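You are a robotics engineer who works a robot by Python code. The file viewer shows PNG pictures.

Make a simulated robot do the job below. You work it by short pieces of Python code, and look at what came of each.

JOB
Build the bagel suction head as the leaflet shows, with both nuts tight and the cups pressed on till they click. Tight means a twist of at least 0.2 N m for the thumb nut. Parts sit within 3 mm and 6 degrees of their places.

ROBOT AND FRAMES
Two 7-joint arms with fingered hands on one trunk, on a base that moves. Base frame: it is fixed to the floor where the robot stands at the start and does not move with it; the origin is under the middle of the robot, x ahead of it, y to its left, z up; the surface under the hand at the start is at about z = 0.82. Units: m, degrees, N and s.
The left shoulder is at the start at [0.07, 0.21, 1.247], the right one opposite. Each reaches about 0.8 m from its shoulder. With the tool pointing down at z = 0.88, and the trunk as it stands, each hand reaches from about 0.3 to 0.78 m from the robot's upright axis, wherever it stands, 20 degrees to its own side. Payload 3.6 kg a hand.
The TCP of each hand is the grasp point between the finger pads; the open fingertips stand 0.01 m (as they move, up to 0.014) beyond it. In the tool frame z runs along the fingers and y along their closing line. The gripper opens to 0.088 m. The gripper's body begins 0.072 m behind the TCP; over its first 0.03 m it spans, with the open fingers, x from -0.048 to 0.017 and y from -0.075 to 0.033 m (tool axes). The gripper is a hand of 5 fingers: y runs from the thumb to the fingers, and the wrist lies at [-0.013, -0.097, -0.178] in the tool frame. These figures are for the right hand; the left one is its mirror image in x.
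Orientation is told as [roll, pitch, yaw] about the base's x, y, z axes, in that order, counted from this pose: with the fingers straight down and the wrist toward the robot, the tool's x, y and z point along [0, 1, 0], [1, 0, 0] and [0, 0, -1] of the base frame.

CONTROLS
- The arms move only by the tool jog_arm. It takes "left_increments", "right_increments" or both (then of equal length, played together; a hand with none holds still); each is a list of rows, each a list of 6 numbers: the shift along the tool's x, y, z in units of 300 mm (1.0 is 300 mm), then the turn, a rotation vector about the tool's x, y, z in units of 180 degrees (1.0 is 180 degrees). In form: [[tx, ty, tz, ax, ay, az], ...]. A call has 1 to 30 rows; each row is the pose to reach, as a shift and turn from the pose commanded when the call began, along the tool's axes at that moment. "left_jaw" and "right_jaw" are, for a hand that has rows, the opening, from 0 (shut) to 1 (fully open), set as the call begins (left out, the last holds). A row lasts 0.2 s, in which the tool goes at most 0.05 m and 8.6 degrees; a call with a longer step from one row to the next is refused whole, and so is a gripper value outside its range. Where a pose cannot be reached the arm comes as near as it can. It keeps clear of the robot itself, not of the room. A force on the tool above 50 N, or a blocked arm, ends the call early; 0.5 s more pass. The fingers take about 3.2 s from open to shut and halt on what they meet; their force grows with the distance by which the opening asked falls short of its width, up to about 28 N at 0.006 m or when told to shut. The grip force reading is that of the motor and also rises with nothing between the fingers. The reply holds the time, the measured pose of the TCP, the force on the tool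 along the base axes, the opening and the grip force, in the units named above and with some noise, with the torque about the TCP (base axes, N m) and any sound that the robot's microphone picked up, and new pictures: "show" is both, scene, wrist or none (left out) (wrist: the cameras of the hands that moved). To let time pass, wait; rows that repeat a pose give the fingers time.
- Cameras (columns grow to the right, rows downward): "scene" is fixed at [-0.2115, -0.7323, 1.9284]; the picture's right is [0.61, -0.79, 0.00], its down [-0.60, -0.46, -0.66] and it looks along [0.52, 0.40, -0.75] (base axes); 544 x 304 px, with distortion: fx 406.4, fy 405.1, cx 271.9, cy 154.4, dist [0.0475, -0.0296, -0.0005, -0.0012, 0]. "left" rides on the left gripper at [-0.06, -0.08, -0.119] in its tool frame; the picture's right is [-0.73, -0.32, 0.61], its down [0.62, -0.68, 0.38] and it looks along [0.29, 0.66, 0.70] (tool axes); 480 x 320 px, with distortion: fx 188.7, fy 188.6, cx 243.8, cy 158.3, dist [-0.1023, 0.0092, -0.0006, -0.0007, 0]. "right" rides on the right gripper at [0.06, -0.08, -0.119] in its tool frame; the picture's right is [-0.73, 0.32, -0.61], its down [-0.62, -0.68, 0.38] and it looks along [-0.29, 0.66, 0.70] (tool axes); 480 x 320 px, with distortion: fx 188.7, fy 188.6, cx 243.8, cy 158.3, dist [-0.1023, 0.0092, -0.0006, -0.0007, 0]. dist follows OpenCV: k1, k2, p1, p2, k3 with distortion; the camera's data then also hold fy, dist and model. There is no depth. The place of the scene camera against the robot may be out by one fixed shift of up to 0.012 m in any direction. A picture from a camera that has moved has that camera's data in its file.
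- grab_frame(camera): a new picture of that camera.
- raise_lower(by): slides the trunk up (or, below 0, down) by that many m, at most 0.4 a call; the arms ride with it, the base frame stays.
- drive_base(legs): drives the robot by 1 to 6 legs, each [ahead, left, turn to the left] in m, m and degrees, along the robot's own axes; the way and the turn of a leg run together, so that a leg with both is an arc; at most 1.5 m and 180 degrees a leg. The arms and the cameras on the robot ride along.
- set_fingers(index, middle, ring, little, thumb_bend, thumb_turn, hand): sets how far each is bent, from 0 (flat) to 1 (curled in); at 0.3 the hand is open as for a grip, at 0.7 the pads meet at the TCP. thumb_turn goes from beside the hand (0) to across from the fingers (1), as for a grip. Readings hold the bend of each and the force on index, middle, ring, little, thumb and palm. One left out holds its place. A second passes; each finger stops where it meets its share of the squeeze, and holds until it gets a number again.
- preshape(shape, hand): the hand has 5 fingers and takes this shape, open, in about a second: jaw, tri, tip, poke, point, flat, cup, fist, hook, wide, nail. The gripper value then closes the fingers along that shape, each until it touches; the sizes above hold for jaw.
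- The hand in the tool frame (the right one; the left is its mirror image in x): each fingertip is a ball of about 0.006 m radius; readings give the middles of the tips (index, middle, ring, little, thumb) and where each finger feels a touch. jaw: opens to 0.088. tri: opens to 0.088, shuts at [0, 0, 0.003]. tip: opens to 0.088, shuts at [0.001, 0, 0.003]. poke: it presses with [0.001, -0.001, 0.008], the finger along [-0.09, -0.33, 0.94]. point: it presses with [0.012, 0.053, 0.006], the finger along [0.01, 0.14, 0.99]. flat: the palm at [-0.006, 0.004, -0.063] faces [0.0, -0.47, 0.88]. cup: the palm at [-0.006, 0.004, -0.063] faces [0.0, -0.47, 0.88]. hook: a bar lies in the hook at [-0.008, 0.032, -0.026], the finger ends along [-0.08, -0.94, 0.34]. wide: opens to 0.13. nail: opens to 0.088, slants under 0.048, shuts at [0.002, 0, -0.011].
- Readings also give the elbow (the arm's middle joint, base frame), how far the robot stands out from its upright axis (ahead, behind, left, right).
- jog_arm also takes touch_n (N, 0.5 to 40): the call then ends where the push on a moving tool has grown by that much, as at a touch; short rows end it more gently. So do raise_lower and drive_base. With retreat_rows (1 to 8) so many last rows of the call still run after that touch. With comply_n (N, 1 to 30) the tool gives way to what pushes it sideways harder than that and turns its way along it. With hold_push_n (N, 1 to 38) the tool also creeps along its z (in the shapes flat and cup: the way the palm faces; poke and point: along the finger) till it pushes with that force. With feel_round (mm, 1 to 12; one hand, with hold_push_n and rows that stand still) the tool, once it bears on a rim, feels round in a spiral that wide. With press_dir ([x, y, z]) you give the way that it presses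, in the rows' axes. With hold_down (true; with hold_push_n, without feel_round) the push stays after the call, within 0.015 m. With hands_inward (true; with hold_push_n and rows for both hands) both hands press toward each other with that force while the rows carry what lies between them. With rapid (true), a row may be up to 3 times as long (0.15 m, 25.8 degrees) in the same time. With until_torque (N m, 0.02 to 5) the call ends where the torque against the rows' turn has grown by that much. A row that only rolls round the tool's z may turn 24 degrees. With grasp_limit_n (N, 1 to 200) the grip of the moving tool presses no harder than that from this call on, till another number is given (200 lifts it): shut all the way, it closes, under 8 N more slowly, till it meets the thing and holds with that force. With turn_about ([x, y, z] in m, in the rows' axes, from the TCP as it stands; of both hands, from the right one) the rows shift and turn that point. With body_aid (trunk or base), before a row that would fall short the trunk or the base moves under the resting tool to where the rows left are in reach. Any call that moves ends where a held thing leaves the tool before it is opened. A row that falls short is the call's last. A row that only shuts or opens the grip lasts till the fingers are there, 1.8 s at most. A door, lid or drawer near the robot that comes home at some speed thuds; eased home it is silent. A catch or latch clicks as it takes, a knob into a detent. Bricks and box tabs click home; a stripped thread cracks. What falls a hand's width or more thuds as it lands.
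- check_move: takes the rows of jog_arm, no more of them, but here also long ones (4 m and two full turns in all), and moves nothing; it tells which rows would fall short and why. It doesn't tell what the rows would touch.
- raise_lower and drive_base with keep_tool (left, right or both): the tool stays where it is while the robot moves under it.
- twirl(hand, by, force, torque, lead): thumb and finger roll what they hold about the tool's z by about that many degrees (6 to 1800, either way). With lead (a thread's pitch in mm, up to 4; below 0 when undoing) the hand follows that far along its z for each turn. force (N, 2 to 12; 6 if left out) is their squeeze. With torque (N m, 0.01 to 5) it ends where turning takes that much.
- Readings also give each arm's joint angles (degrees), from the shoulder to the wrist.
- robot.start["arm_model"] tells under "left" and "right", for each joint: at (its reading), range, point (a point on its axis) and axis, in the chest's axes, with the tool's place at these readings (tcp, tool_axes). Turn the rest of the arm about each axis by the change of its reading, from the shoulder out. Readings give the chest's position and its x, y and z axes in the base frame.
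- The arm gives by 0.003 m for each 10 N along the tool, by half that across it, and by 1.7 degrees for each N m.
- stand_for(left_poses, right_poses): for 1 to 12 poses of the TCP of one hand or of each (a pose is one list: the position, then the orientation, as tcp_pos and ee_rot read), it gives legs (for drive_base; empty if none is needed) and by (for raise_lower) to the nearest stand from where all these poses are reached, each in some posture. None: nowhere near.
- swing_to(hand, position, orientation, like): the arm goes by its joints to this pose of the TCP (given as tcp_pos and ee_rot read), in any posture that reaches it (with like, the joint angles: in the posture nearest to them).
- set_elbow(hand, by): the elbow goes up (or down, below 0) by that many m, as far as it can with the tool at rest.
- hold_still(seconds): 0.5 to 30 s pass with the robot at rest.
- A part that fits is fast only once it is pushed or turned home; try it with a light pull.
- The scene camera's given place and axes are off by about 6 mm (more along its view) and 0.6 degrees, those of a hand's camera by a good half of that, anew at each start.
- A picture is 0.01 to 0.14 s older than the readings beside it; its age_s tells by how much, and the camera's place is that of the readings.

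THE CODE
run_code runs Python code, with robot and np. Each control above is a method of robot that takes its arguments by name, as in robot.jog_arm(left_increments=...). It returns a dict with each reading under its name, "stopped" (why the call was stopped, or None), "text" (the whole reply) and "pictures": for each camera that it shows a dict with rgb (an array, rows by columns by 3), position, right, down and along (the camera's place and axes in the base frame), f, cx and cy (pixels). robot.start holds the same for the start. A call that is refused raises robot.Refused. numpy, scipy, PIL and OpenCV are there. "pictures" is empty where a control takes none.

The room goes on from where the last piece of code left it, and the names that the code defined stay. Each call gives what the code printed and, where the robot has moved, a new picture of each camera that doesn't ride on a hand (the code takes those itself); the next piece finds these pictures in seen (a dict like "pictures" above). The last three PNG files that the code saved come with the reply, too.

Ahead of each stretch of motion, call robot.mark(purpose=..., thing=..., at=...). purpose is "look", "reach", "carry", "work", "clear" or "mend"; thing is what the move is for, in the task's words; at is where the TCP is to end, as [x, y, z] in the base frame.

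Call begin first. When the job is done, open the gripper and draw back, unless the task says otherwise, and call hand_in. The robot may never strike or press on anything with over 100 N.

Request:
begin()

```text
The code runs in /workdir/runs/start0.
time: 0.0
left_tcp_pos: [0.5317, -0.0588, 1.1897]
left_ee_rot: [0.1, 0.1, 0.0]
left_force: [-0.6, 0.3, -0.1]
left_torque: [-0.02, 0.01, 0.01]
left_gripper_width: 0.0877
left_gripper_force: 0.1
left_shape: jaw
left_bend: [0.3, 0.3, 0.3, 0.3, 0.3, 0.97]
left_finger forces: [0.0, 0.0, 0.1, 0.1, 0.0, 0.1]
left_fingertips: [[-0.0048, 0.0488, 0.0018], [0.0095, 0.05, 0.0027], [0.0235, 0.0499, -0.0002], [0.0366, 0.049, -0.0155], [0.0001, -0.0501, 0.0008]]
left_joint angles: [114.8, 10.5, -97.5, 91.6, 77.5, -80.8, 83.0]
left_elbow: [0.3489, 0.2367, 1.3723]
right_tcp_pos: [0.3153, -0.4739, 1.1575]
right_ee_rot: [0.1, 0.1, 0.0]
right_force: [-0.3, 0.1, -0.2]
right_torque: [-0.01, -0.04, -0.01]
right_gripper_width: 0.0877
right_gripper_force: 0.1
right_shape: jaw
right_bend: [0.3, 0.3, 0.3, 0.3, 0.3, 0.97]
right_finger forces: [0.0, 0.0, 0.0, 0.0, 0.1, 0.0]
right_fingertips: [[0.0052, 0.0495, 0.002], [-0.009, 0.0502, 0.0036], [-0.0231, 0.0501, -0.0008], [-0.0364, 0.048, -0.016], [-0.0006, -0.0506, 0.0019]]
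right_joint angles: [-66.1, 61.4, 94.9, 126.0, 91.2, -80.9, 7.6]
right_elbow: [-0.0406, -0.4956, 1.1991]
trunk travel left (down, up): [-0.782, 0.158]
robot x, y, heading: [-0.0011, -0.0008, 0.1]
stands out: [0.596, 0.267, 0.294, 0.559]
chest position: [0.0021, -0.0014, 1.2471]
chest axes: [[1.0, 0.0, -0.0018], [0.0, 1.0, 0.0017], [0.0018, -0.0017, 1.0]]
at 0 s; pictures: scene
```

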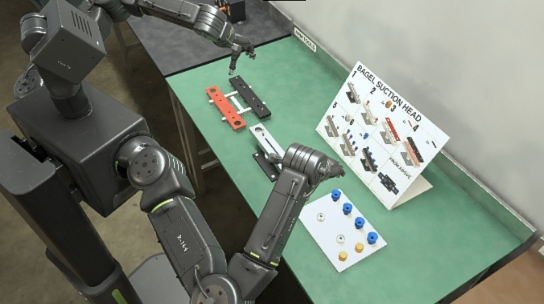

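```python
from PIL import Image
import cv2, json
print(robot.start.keys())
P={}
for c in ['scene','left','right']:
    r=robot.grab_frame(camera=c)
    p=r['pictures'][c]; P[c]=p
    print(c,{k:v for k,v in p.items() if k!='rgb'},p['rgb'].shape)
    Image.fromarray(p['rgb']).resize((p['rgb'].shape[1]*3,p['rgb'].shape[0]*3),Image.LANCZOS).save(c+'.png')
print(robot.start['arm_model'])
print([m for m in dir(robot) if not m.startswith('_')])
```

```text
dict_keys(['stopped', 'text', 'time', 'left_tcp_pos', 'left_ee_rot', 'left_force', 'left_torque', 'left_gripper_width', 'left_gripper_force', 'left_shape', 'left_bend', 'left_finger forces', 'left_fingertips', 'left_joint angles', 'left_elbow', 'right_tcp_pos', 'right_ee_rot', 'right_force', 'right_torque', 'right_gripper_width', 'right_gripper_force', 'right_shape', 'right_bend', 'right_finger forces', 'right_fingertips', 'right_joint angles', 'right_elbow', 'trunk travel left (down, up)', 'robot x, y, heading', 'stands out', 'chest position', 'chest axes', 'pictures', 'arm_model'])
scene {'position': array([-0.2115, -0.7323,  1.9284]), 'right': array([ 0.6074, -0.7944,  0.    ]), 'down': array([-0.5975, -0.4569, -0.659 ]), 'along': array([ 0.5235,  0.4003, -0.7521]), 'f': 406.4, 'cx': 271.9, 'cy': 154.4, 'fy': 405.1, 'dist': array([ 0.0475, -0.0296, -0.0005, -0.0012,  0.    ]), 'model': 'radial', 'age_s': 0.032} (304, 544, 3)
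left {'position': array([ 0.4519, -0.1191,  1.3083]), 'right': array([-0.3222, -0.7264, -0.6071]), 'down': array([-0.6822,  0.6228, -0.3831]), 'along': array([ 0.6563,  0.2907, -0.6963]), 'f': 188.7, 'cx': 243.8, 'cy': 158.3, 'fy': 188.6, 'dist': array([-0.1023,  0.0092, -0.0006, -0.0007,  0.    ]), 'model': 'radial', 'age_s': 0.02} (320, 480, 3)
right {'position': array([ 0.2356, -0.4138,  1.2772]), 'right': array([ 0.3239, -0.7264,  0.6062]), 'down': array([-0.6814, -0.6236, -0.3831]), 'along': array([ 0.6563, -0.289 , -0.697 ]), 'f': 188.7, 'cx': 243.8, 'cy': 158.3, 'fy': 188.6, 'dist': array([-0.1023,  0.0092, -0.0006, -0.0007,  0.    ]), 'model': 'radial', 'age_s': 0.02} (320, 480, 3)
{'left': {'at': [114.76, 10.45, -97.46, 91.63, 77.5, -80.83, 83.03], 'range': [[-66.0, 170.0], [-23.0, 147.0], [-147.0, 147.0], [2.0, 144.0], [-164.0, 164.0], [-81.0, 81.0], [-172.0, 172.0]], 'point': [[0.0677, 0.1445, 0.0], [0.0677, 0.2125, -0.0001], [0.1499, 0.2292, 0.0379], [0.3478, 0.2399, 0.1255], [0.3919, 0.1531, 0.1326], [0.43, -0.0409, 0.1223], [0.4632, -0.041, 0.0784]], 'axis': [[0.0, -1.0, 0.0017], [-0.4205, 0.0016, 0.9073], [-0.8922, -0.1821, -0.4132], [0.3956, 0.1261, -0.9097], [-0.1924, 0.9799, 0.0522], [-0.7911, -0.1234, -0.5991], [-0.6038, 0.0016, 0.7971]], 'slides': [False, False, False, False, False, False, False], 'tcp': [0.5273, -0.0539, -0.0553], 'tool_axes': [[-0.0007, 1.0, -0.0025], [1.0, 0.0007, 0.0025], [0.0025, -0.0025, -1.0]]}, 'right': {'at': [-66.15, 61.45, 94.95, 126.03, 91.17, -80.92, 7.63], 'range': [[-66.0, 170.0], [-23.0, 147.0], [-147.0, 147.0], [2.0, 144.0], [-164.0, 164.0], [-81.0, 81.0], [-172.0, 172.0]], 'point': [[0.0677, -0.1402, 0.0005], [0.0677, -0.2081, 0.0006], [0.0275, -0.289, -0.0171], [-0.044, -0.4915, -0.0458], [0.0404, -0.508, 0.0005], [0.2137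, -0.4818, 0.0926], [0.247, -0.4819, 0.0487]], 'axis': [[0.0, -1.0, 0.0017], [-0.406, 0.0016, 0.9139], [-0.4368, -0.8787, -0.1925], [-0.4737, 0.0428, 0.8796], [0.8754, 0.1324, 0.465], [0.1062, -0.9909, 0.0822], [0.604, -0.0014, -0.797]], 'slides': [False, False, False, False, False, False, False], 'tcp': [0.3111, -0.4695, -0.085], 'tool_axes': [[-0.0003, 1.0, -0.002], [1.0, 0.0003, 0.0027], [0.0027, -0.002, -1.0]]}}
['Refused', 'start']
at 0 s; pictures: scene.png, left.png, right.png
```

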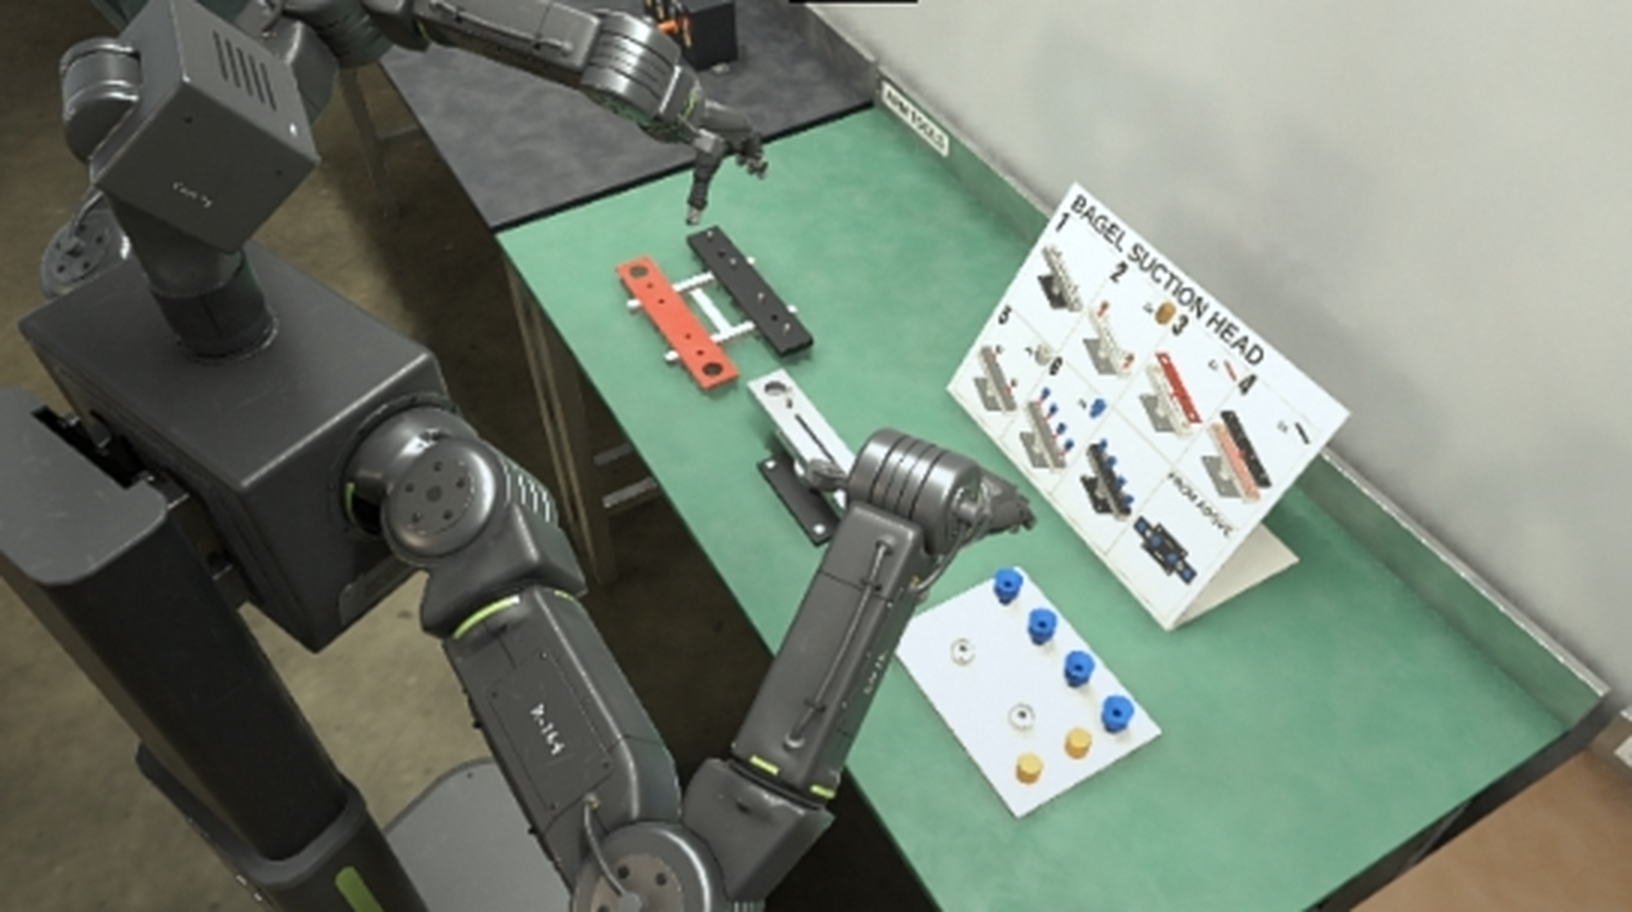

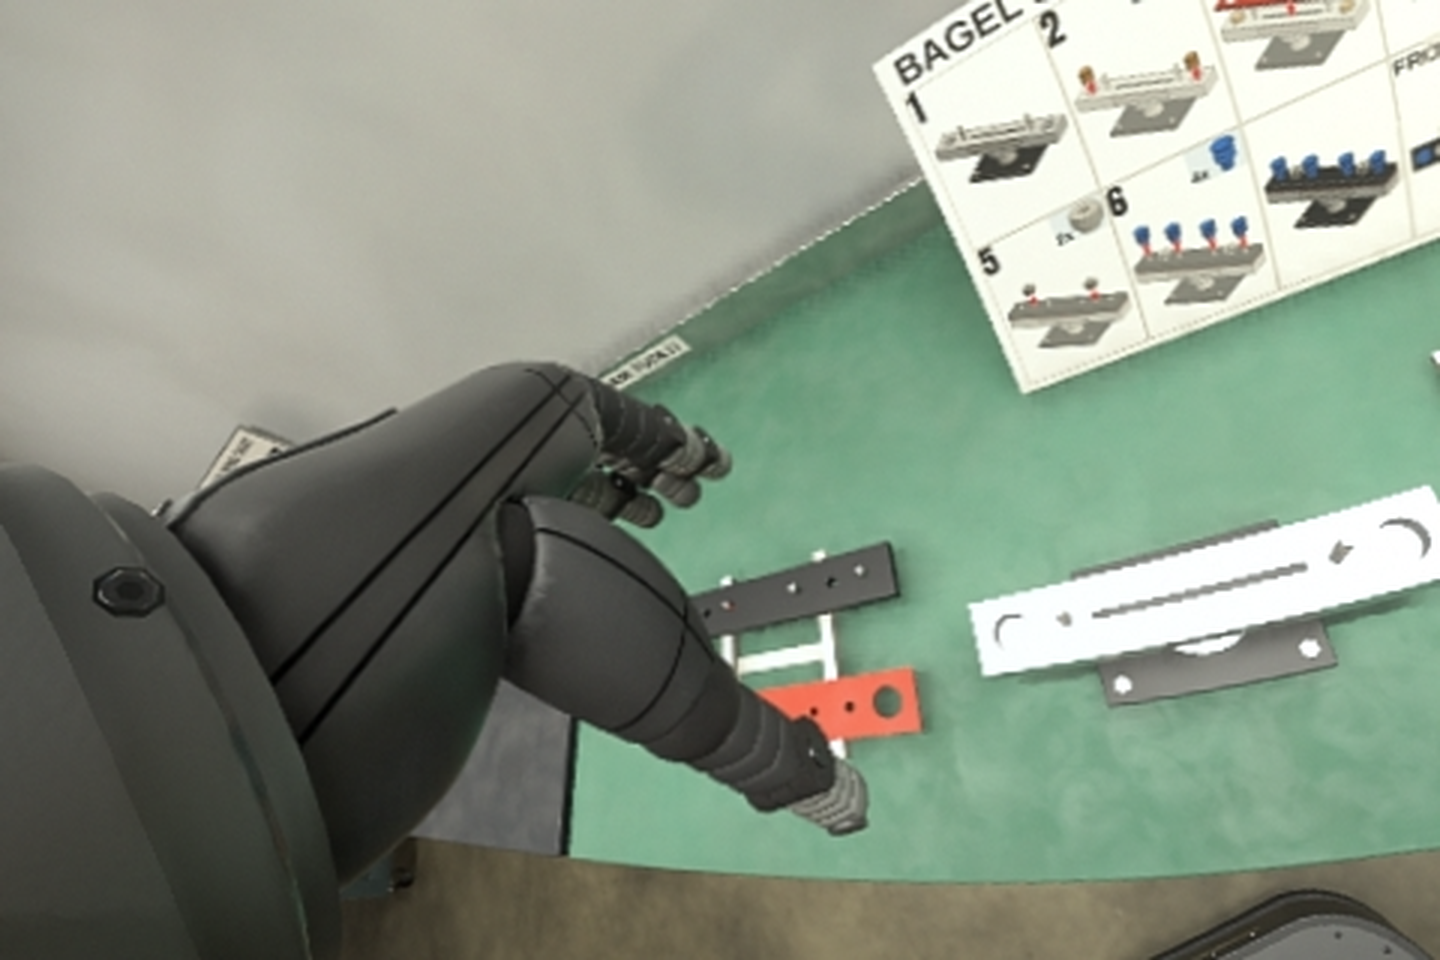

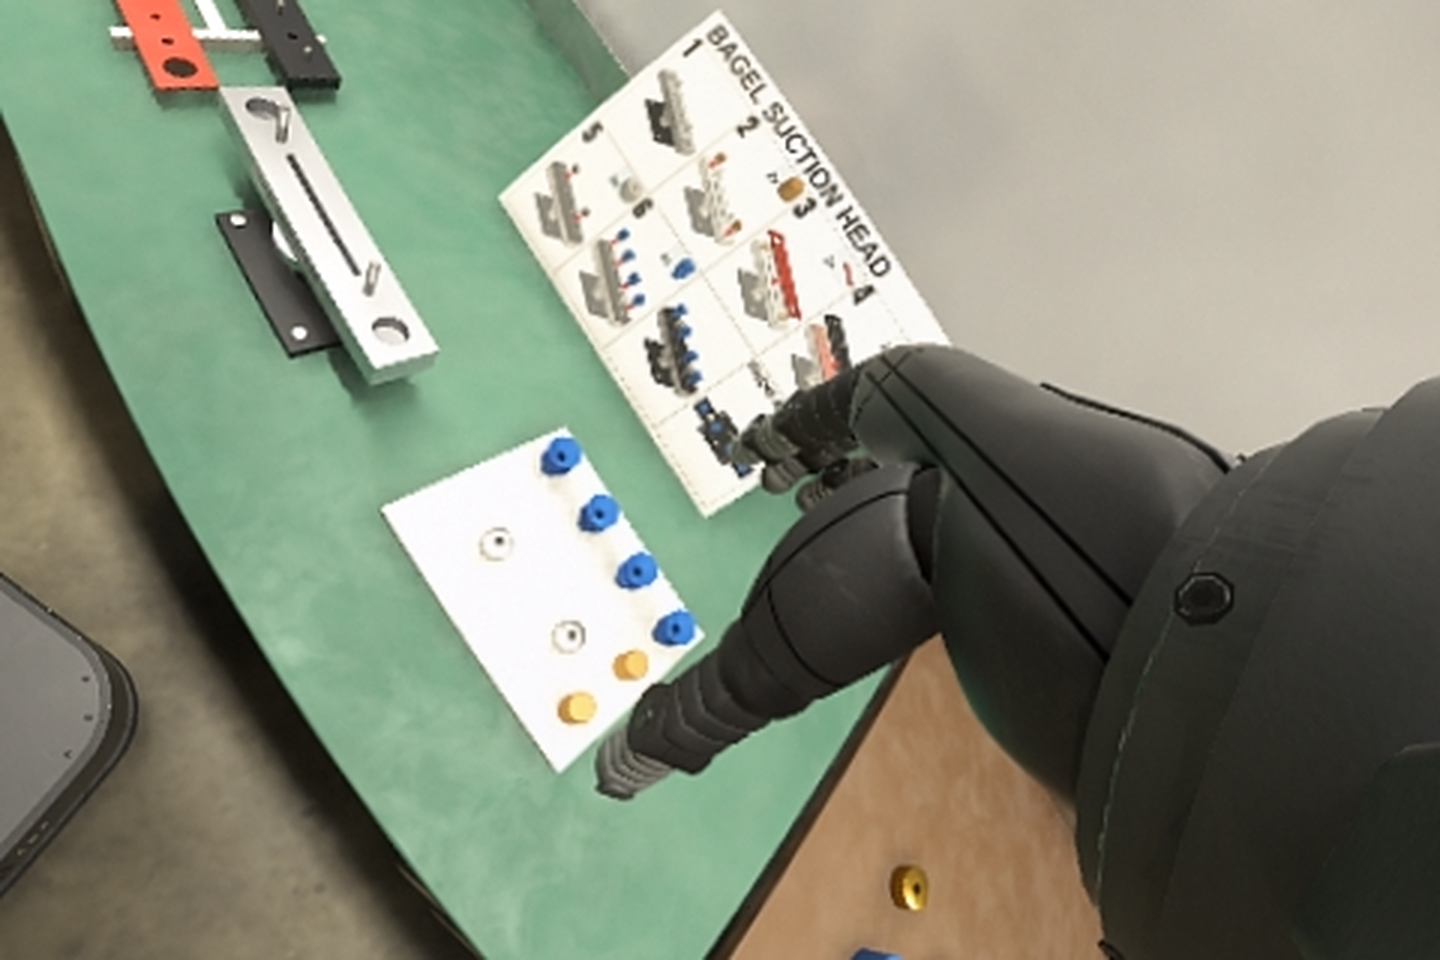

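```python
def grab(c,n=8):
    acc=None
    for i in range(n):
        p=robot.grab_frame(camera=c)['pictures'][c]
        acc=p['rgb'].astype(float) if acc is None else acc+p['rgb']
    p=dict(p); p['rgb']=(acc/n).round().astype(np.uint8); return p
def KD(p):
    return np.array([[p['f'],0,p['cx']],[0,p.get('fy',p['f']),p['cy']],[0,0,1]]),np.array(p['dist'],float)
def Rc(p): return np.array([p['right'],p['down'],p['along']],float)
def ray(p,uv):
    K,D=KD(p)
    n=cv2.undistortPointsIter(np.array([[uv]],float),K,D,None,None,(3,100,1e-9))[0,0]
    d=Rc(p).T@np.array([n[0],n[1],1]); return np.array(p['position'],float),d/np.linalg.norm(d)
def onz(p,uv,z):
    o,d=ray(p,uv); return o+d*(z-o[2])/d[2]
def proj(p,X):
    X=np.atleast_2d(np.array(X,float)); K,D=KD(p)
    Y=(X-p['position'])@Rc(p).T
    x=Y[:,0]/Y[:,2]; y=Y[:,1]/Y[:,2]; r2=x*x+y*y
    k=1+D[0]*r2+D[1]*r2**2+D[4]*r2**3
    xd=x*k+2*D[2]*x*y+D[3]*(r2+2*x*x); yd=y*k+D[2]*(r2+2*y*y)+2*D[3]*x*y
    return np.stack([K[0,0]*xd+K[0,2],K[1,1]*yd+K[1,2]],1)
def tri(obs):
    A=np.zeros((3,3));b=np.zeros(3);L=[]
    for p,uv in obs:
        o,d=ray(p,uv); M=np.eye(3)-np.outer(d,d); A+=M;b+=M@o;L.append((o,M))
    X=np.linalg.solve(A,b)
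    return X,[round(float(np.linalg.norm(M@(X-o)))*1000,1) for o,M in L]
def crop(p,box,s,name,grid=True):
    x0,y0,x1,y1=box
    im=Image.fromarray(p['rgb']).crop(box).resize(((x1-x0)*s,(y1-y0)*s),Image.BICUBIC)
    a=np.array(im)
    if grid:
        for x in range((x0//10+1)*10,x1,10):
            X=int((x-x0+.5)*s); cv2.line(a,(X,0),(X,8),(255,0,255),1); cv2.putText(a,str(x),(X-12,20),0,0.4,(255,0,255),1)
        for y in range((y0//10+1)*10,y1,10):
            Y=int((y-y0+.5)*s); cv2.line(a,(0,Y),(8,Y),(255,0,255),1); cv2.putText(a,str(y),(10,Y+4),0,0.4,(255,0,255),1)
    Image.fromarray(a).save(name)
P0={c:grab(c,16) for c in ['scene','left','right']}
def rect(p,cs,name,W=1500,H=1000):
    K,D=KD(p)
    n=cv2.undistortPoints(np.array([cs],float).reshape(-1,1,2),K,D)[:,0]
    Hm=cv2.getPerspectiveTransform(np.float32([[0,0],[W,0],[W,H],[0,H]]),np.float32(n))
    g=np.stack(np.meshgrid(np.arange(W),np.arange(H)),-1).reshape(-1,2)
    q=np.c_[g,np.ones(len(g))]@Hm.T; q/=q[:,2:]
    uv=proj(p,q@Rc(p)+p['position']).reshape(H,W,2).astype(np.float32)
    Image.fromarray(cv2.remap(p['rgb'],uv[...,0],uv[...,1],cv2.INTER_LANCZOS4)).save(name)
rect(P0['scene'],[[358,60.5],[450,137],[390,209.5],[315.5,129]],'a.png')
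crop(P0['left'],(285,0,480,135),8,'b.png',False)
crop(P0['right'],(160,0,320,180),7,'c.png',False)
```

```text
at 0 s; pictures: a.png, b.png, c.png
```

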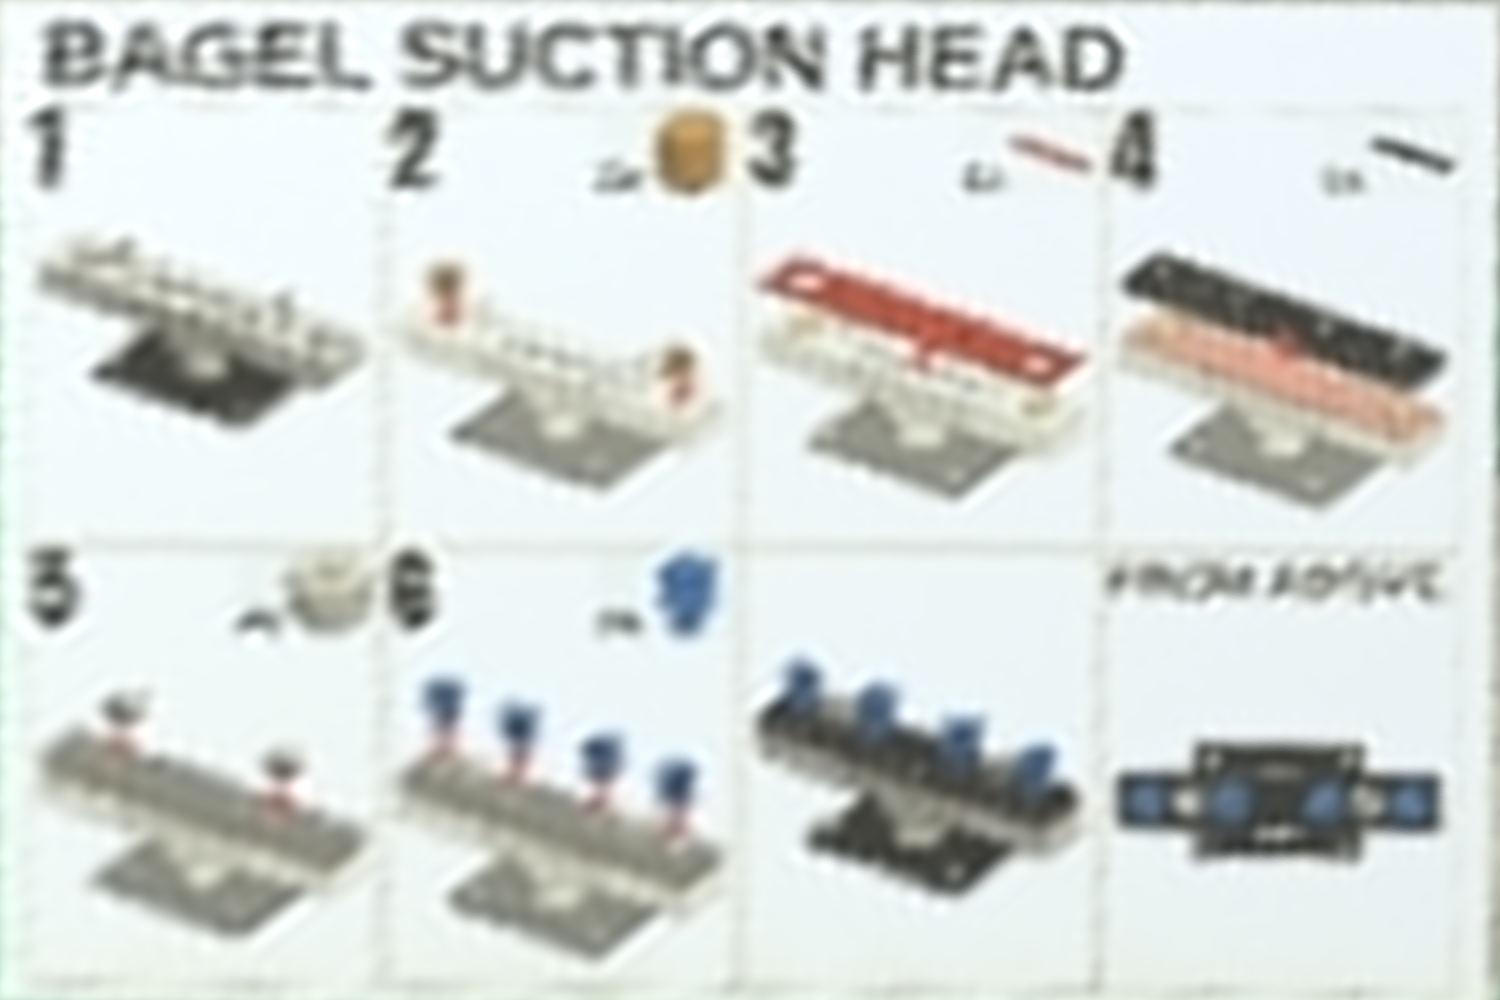

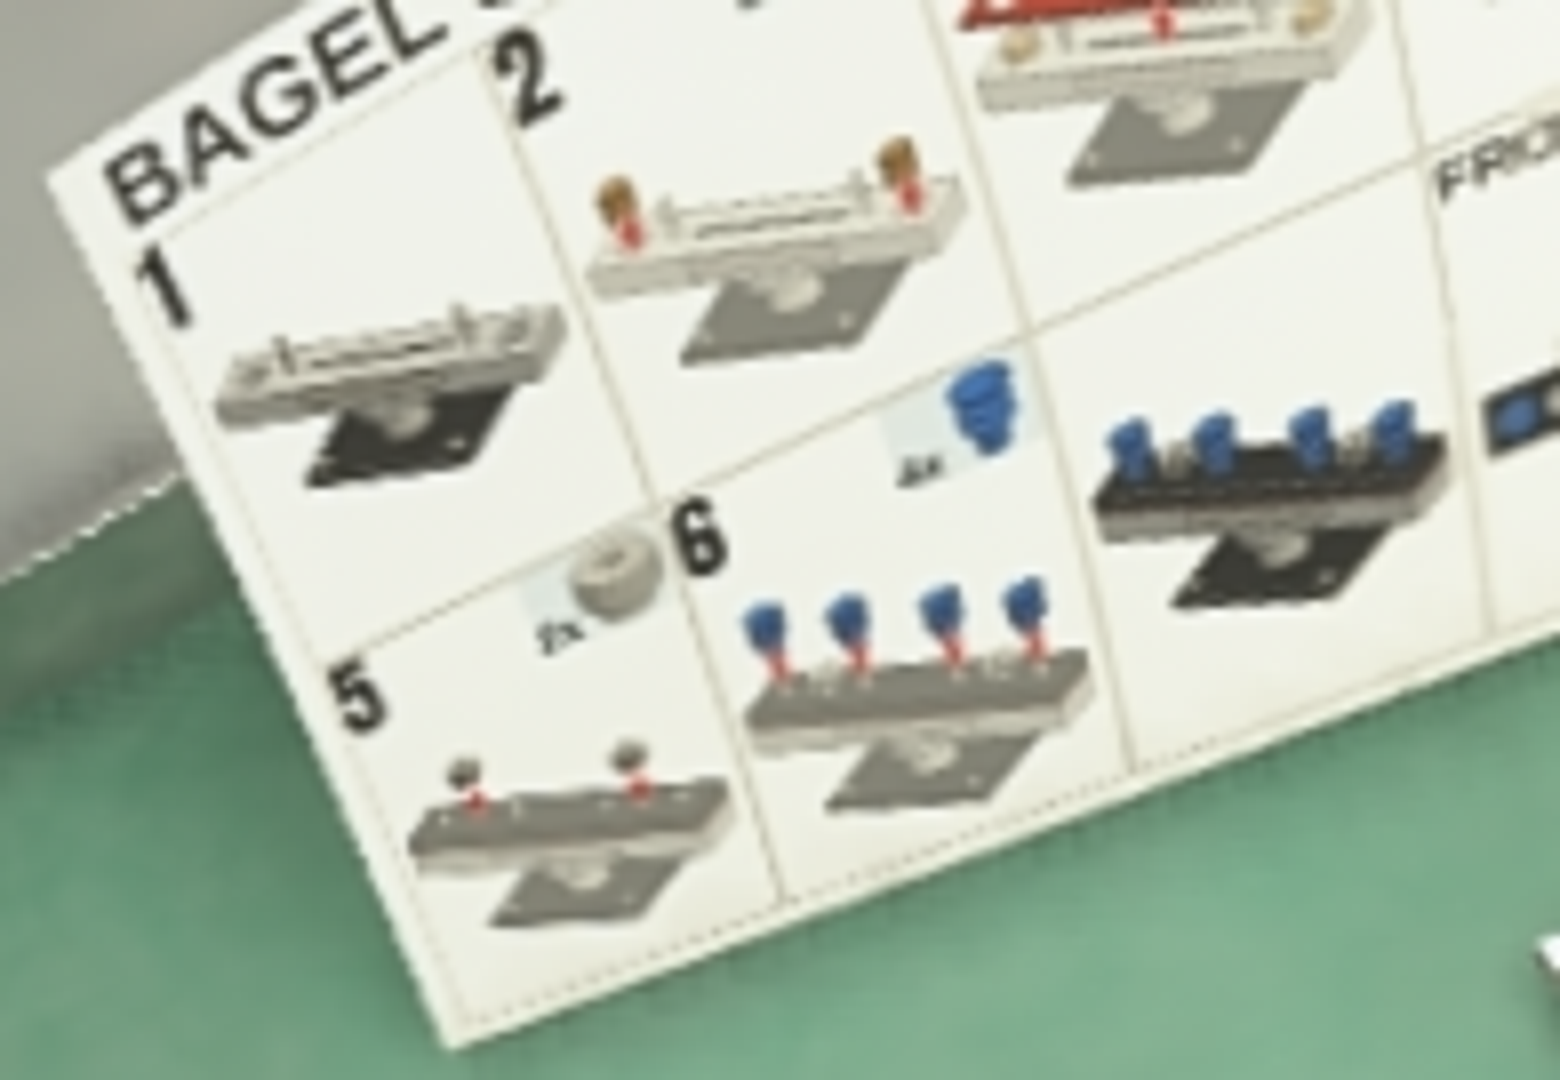

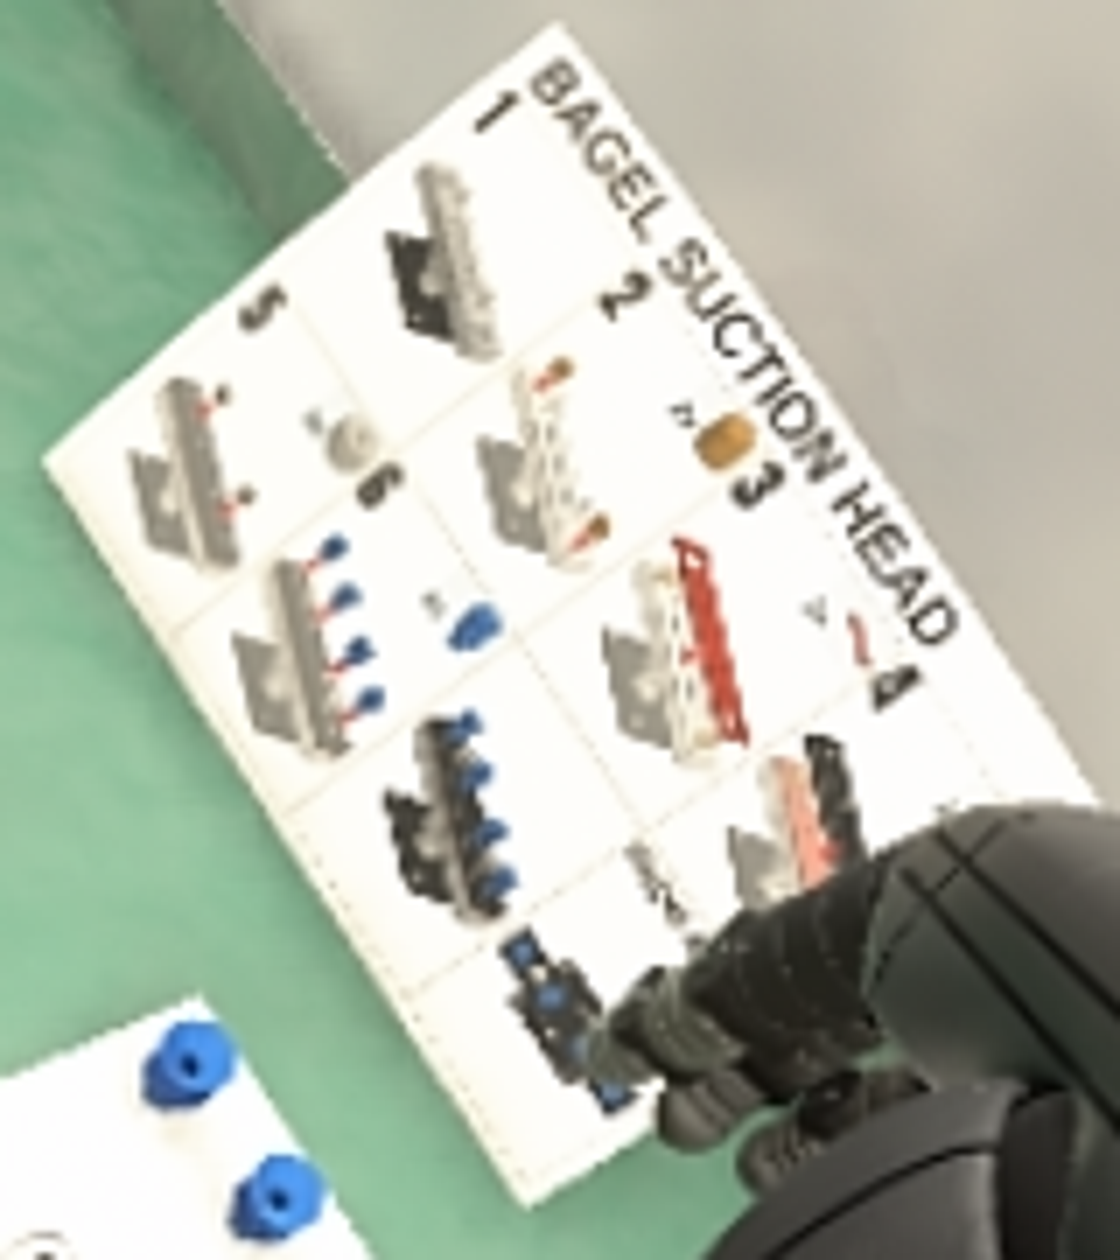

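```python
crop(P0['right'],(30,0,160,135),9,'a.png')
crop(P0['left'],(220,150,480,260),6,'b.png')
crop(P0['right'],(120,135,245,265),9,'c.png')
```

```text
at 0 s; pictures: a.png, b.png, c.png
```

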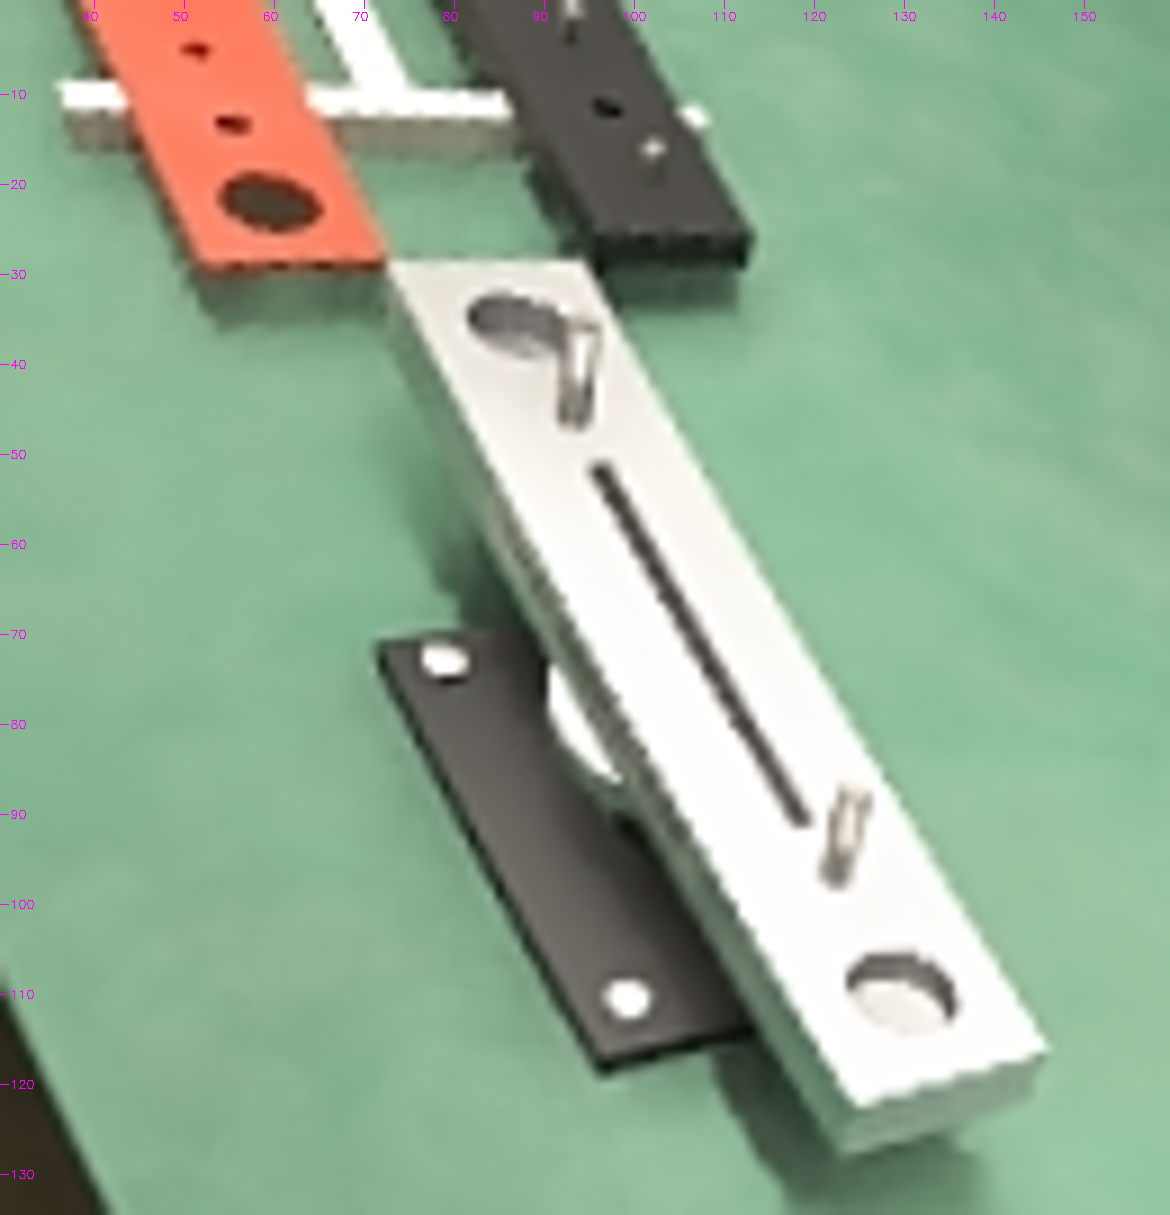

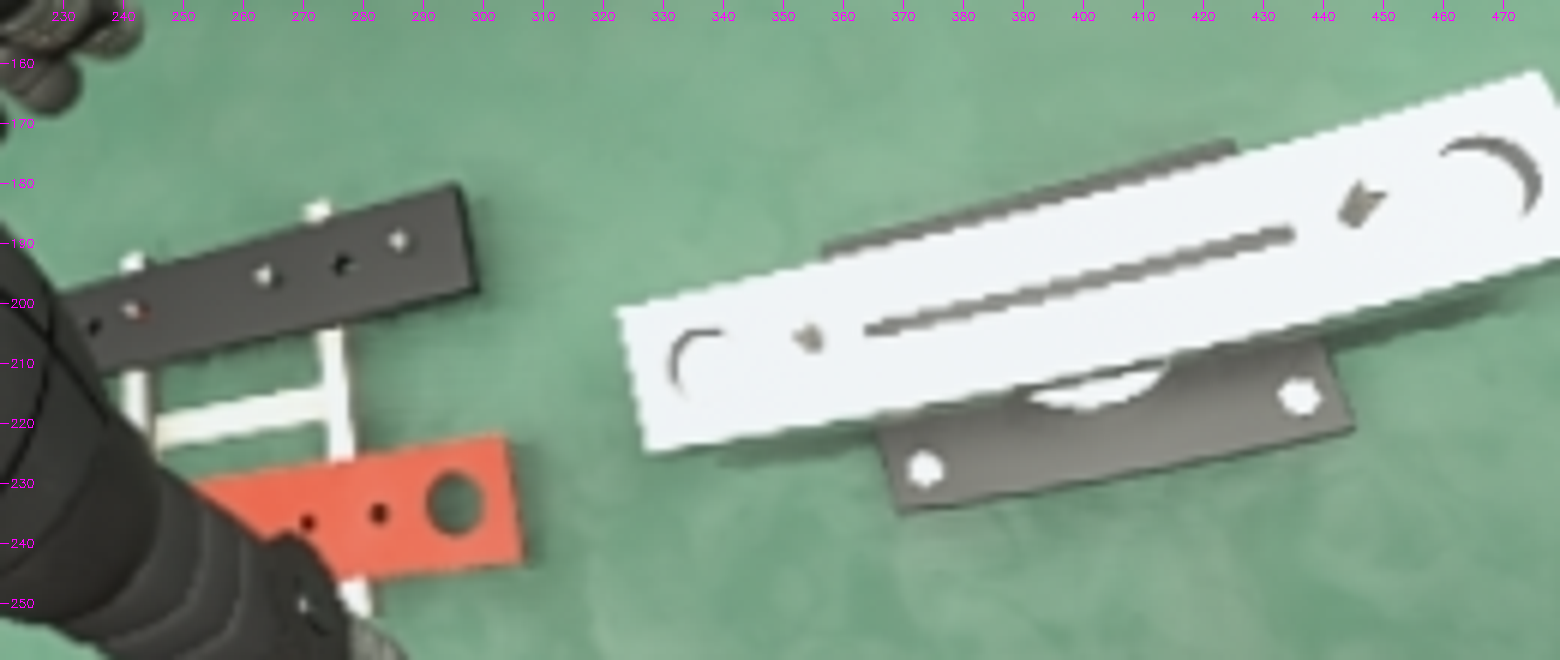

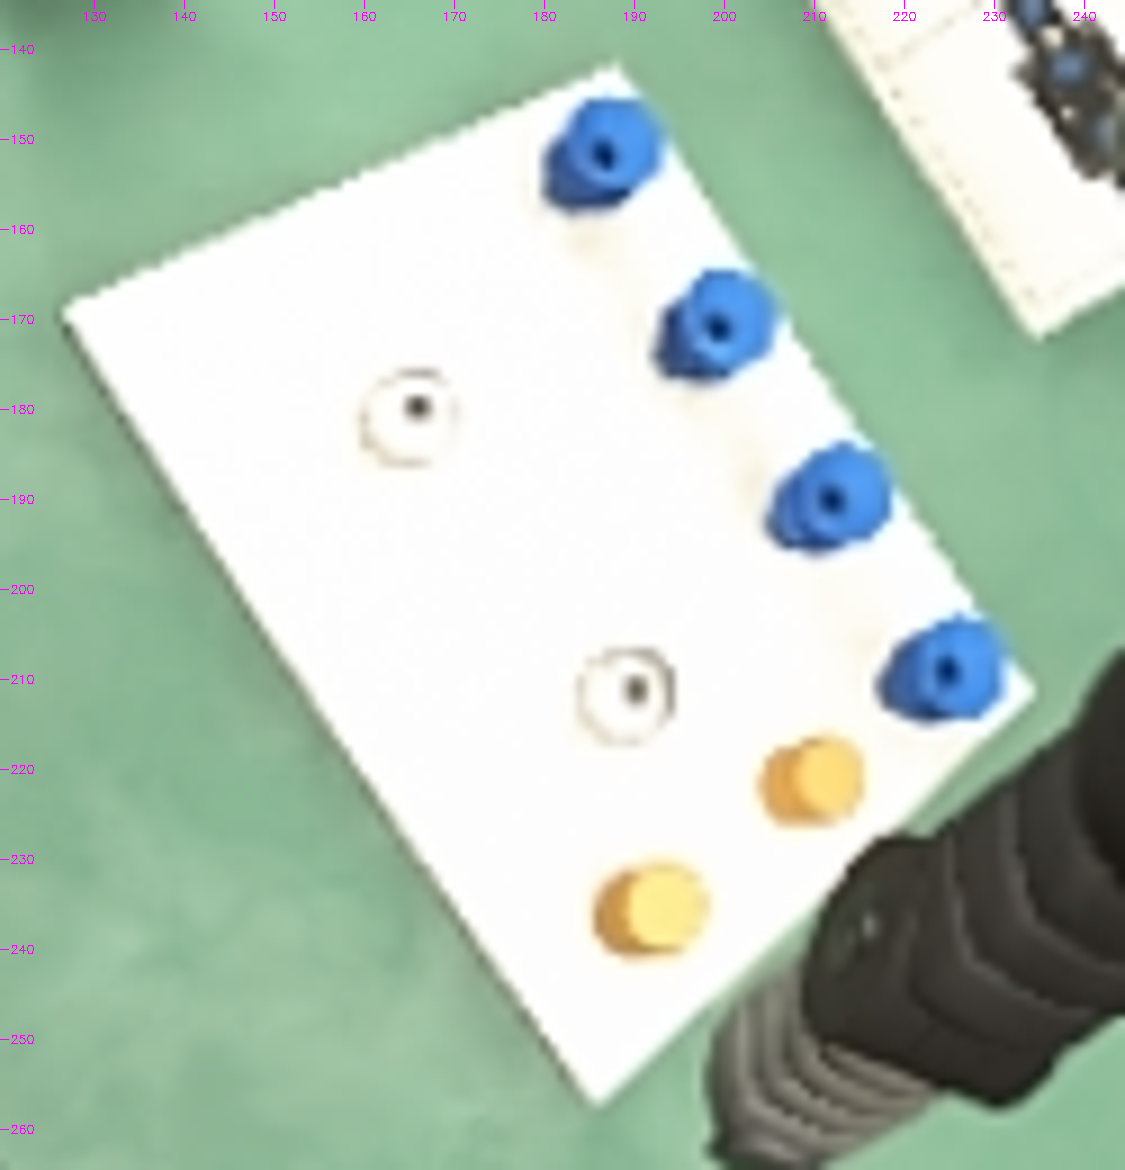

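```python
crop(P0['scene'],(195,68,300,188),10,'a.png')
crop(P0['scene'],(290,180,395,280),10,'b.png')
```

```text
at 0 s; pictures: a.png, b.png
```

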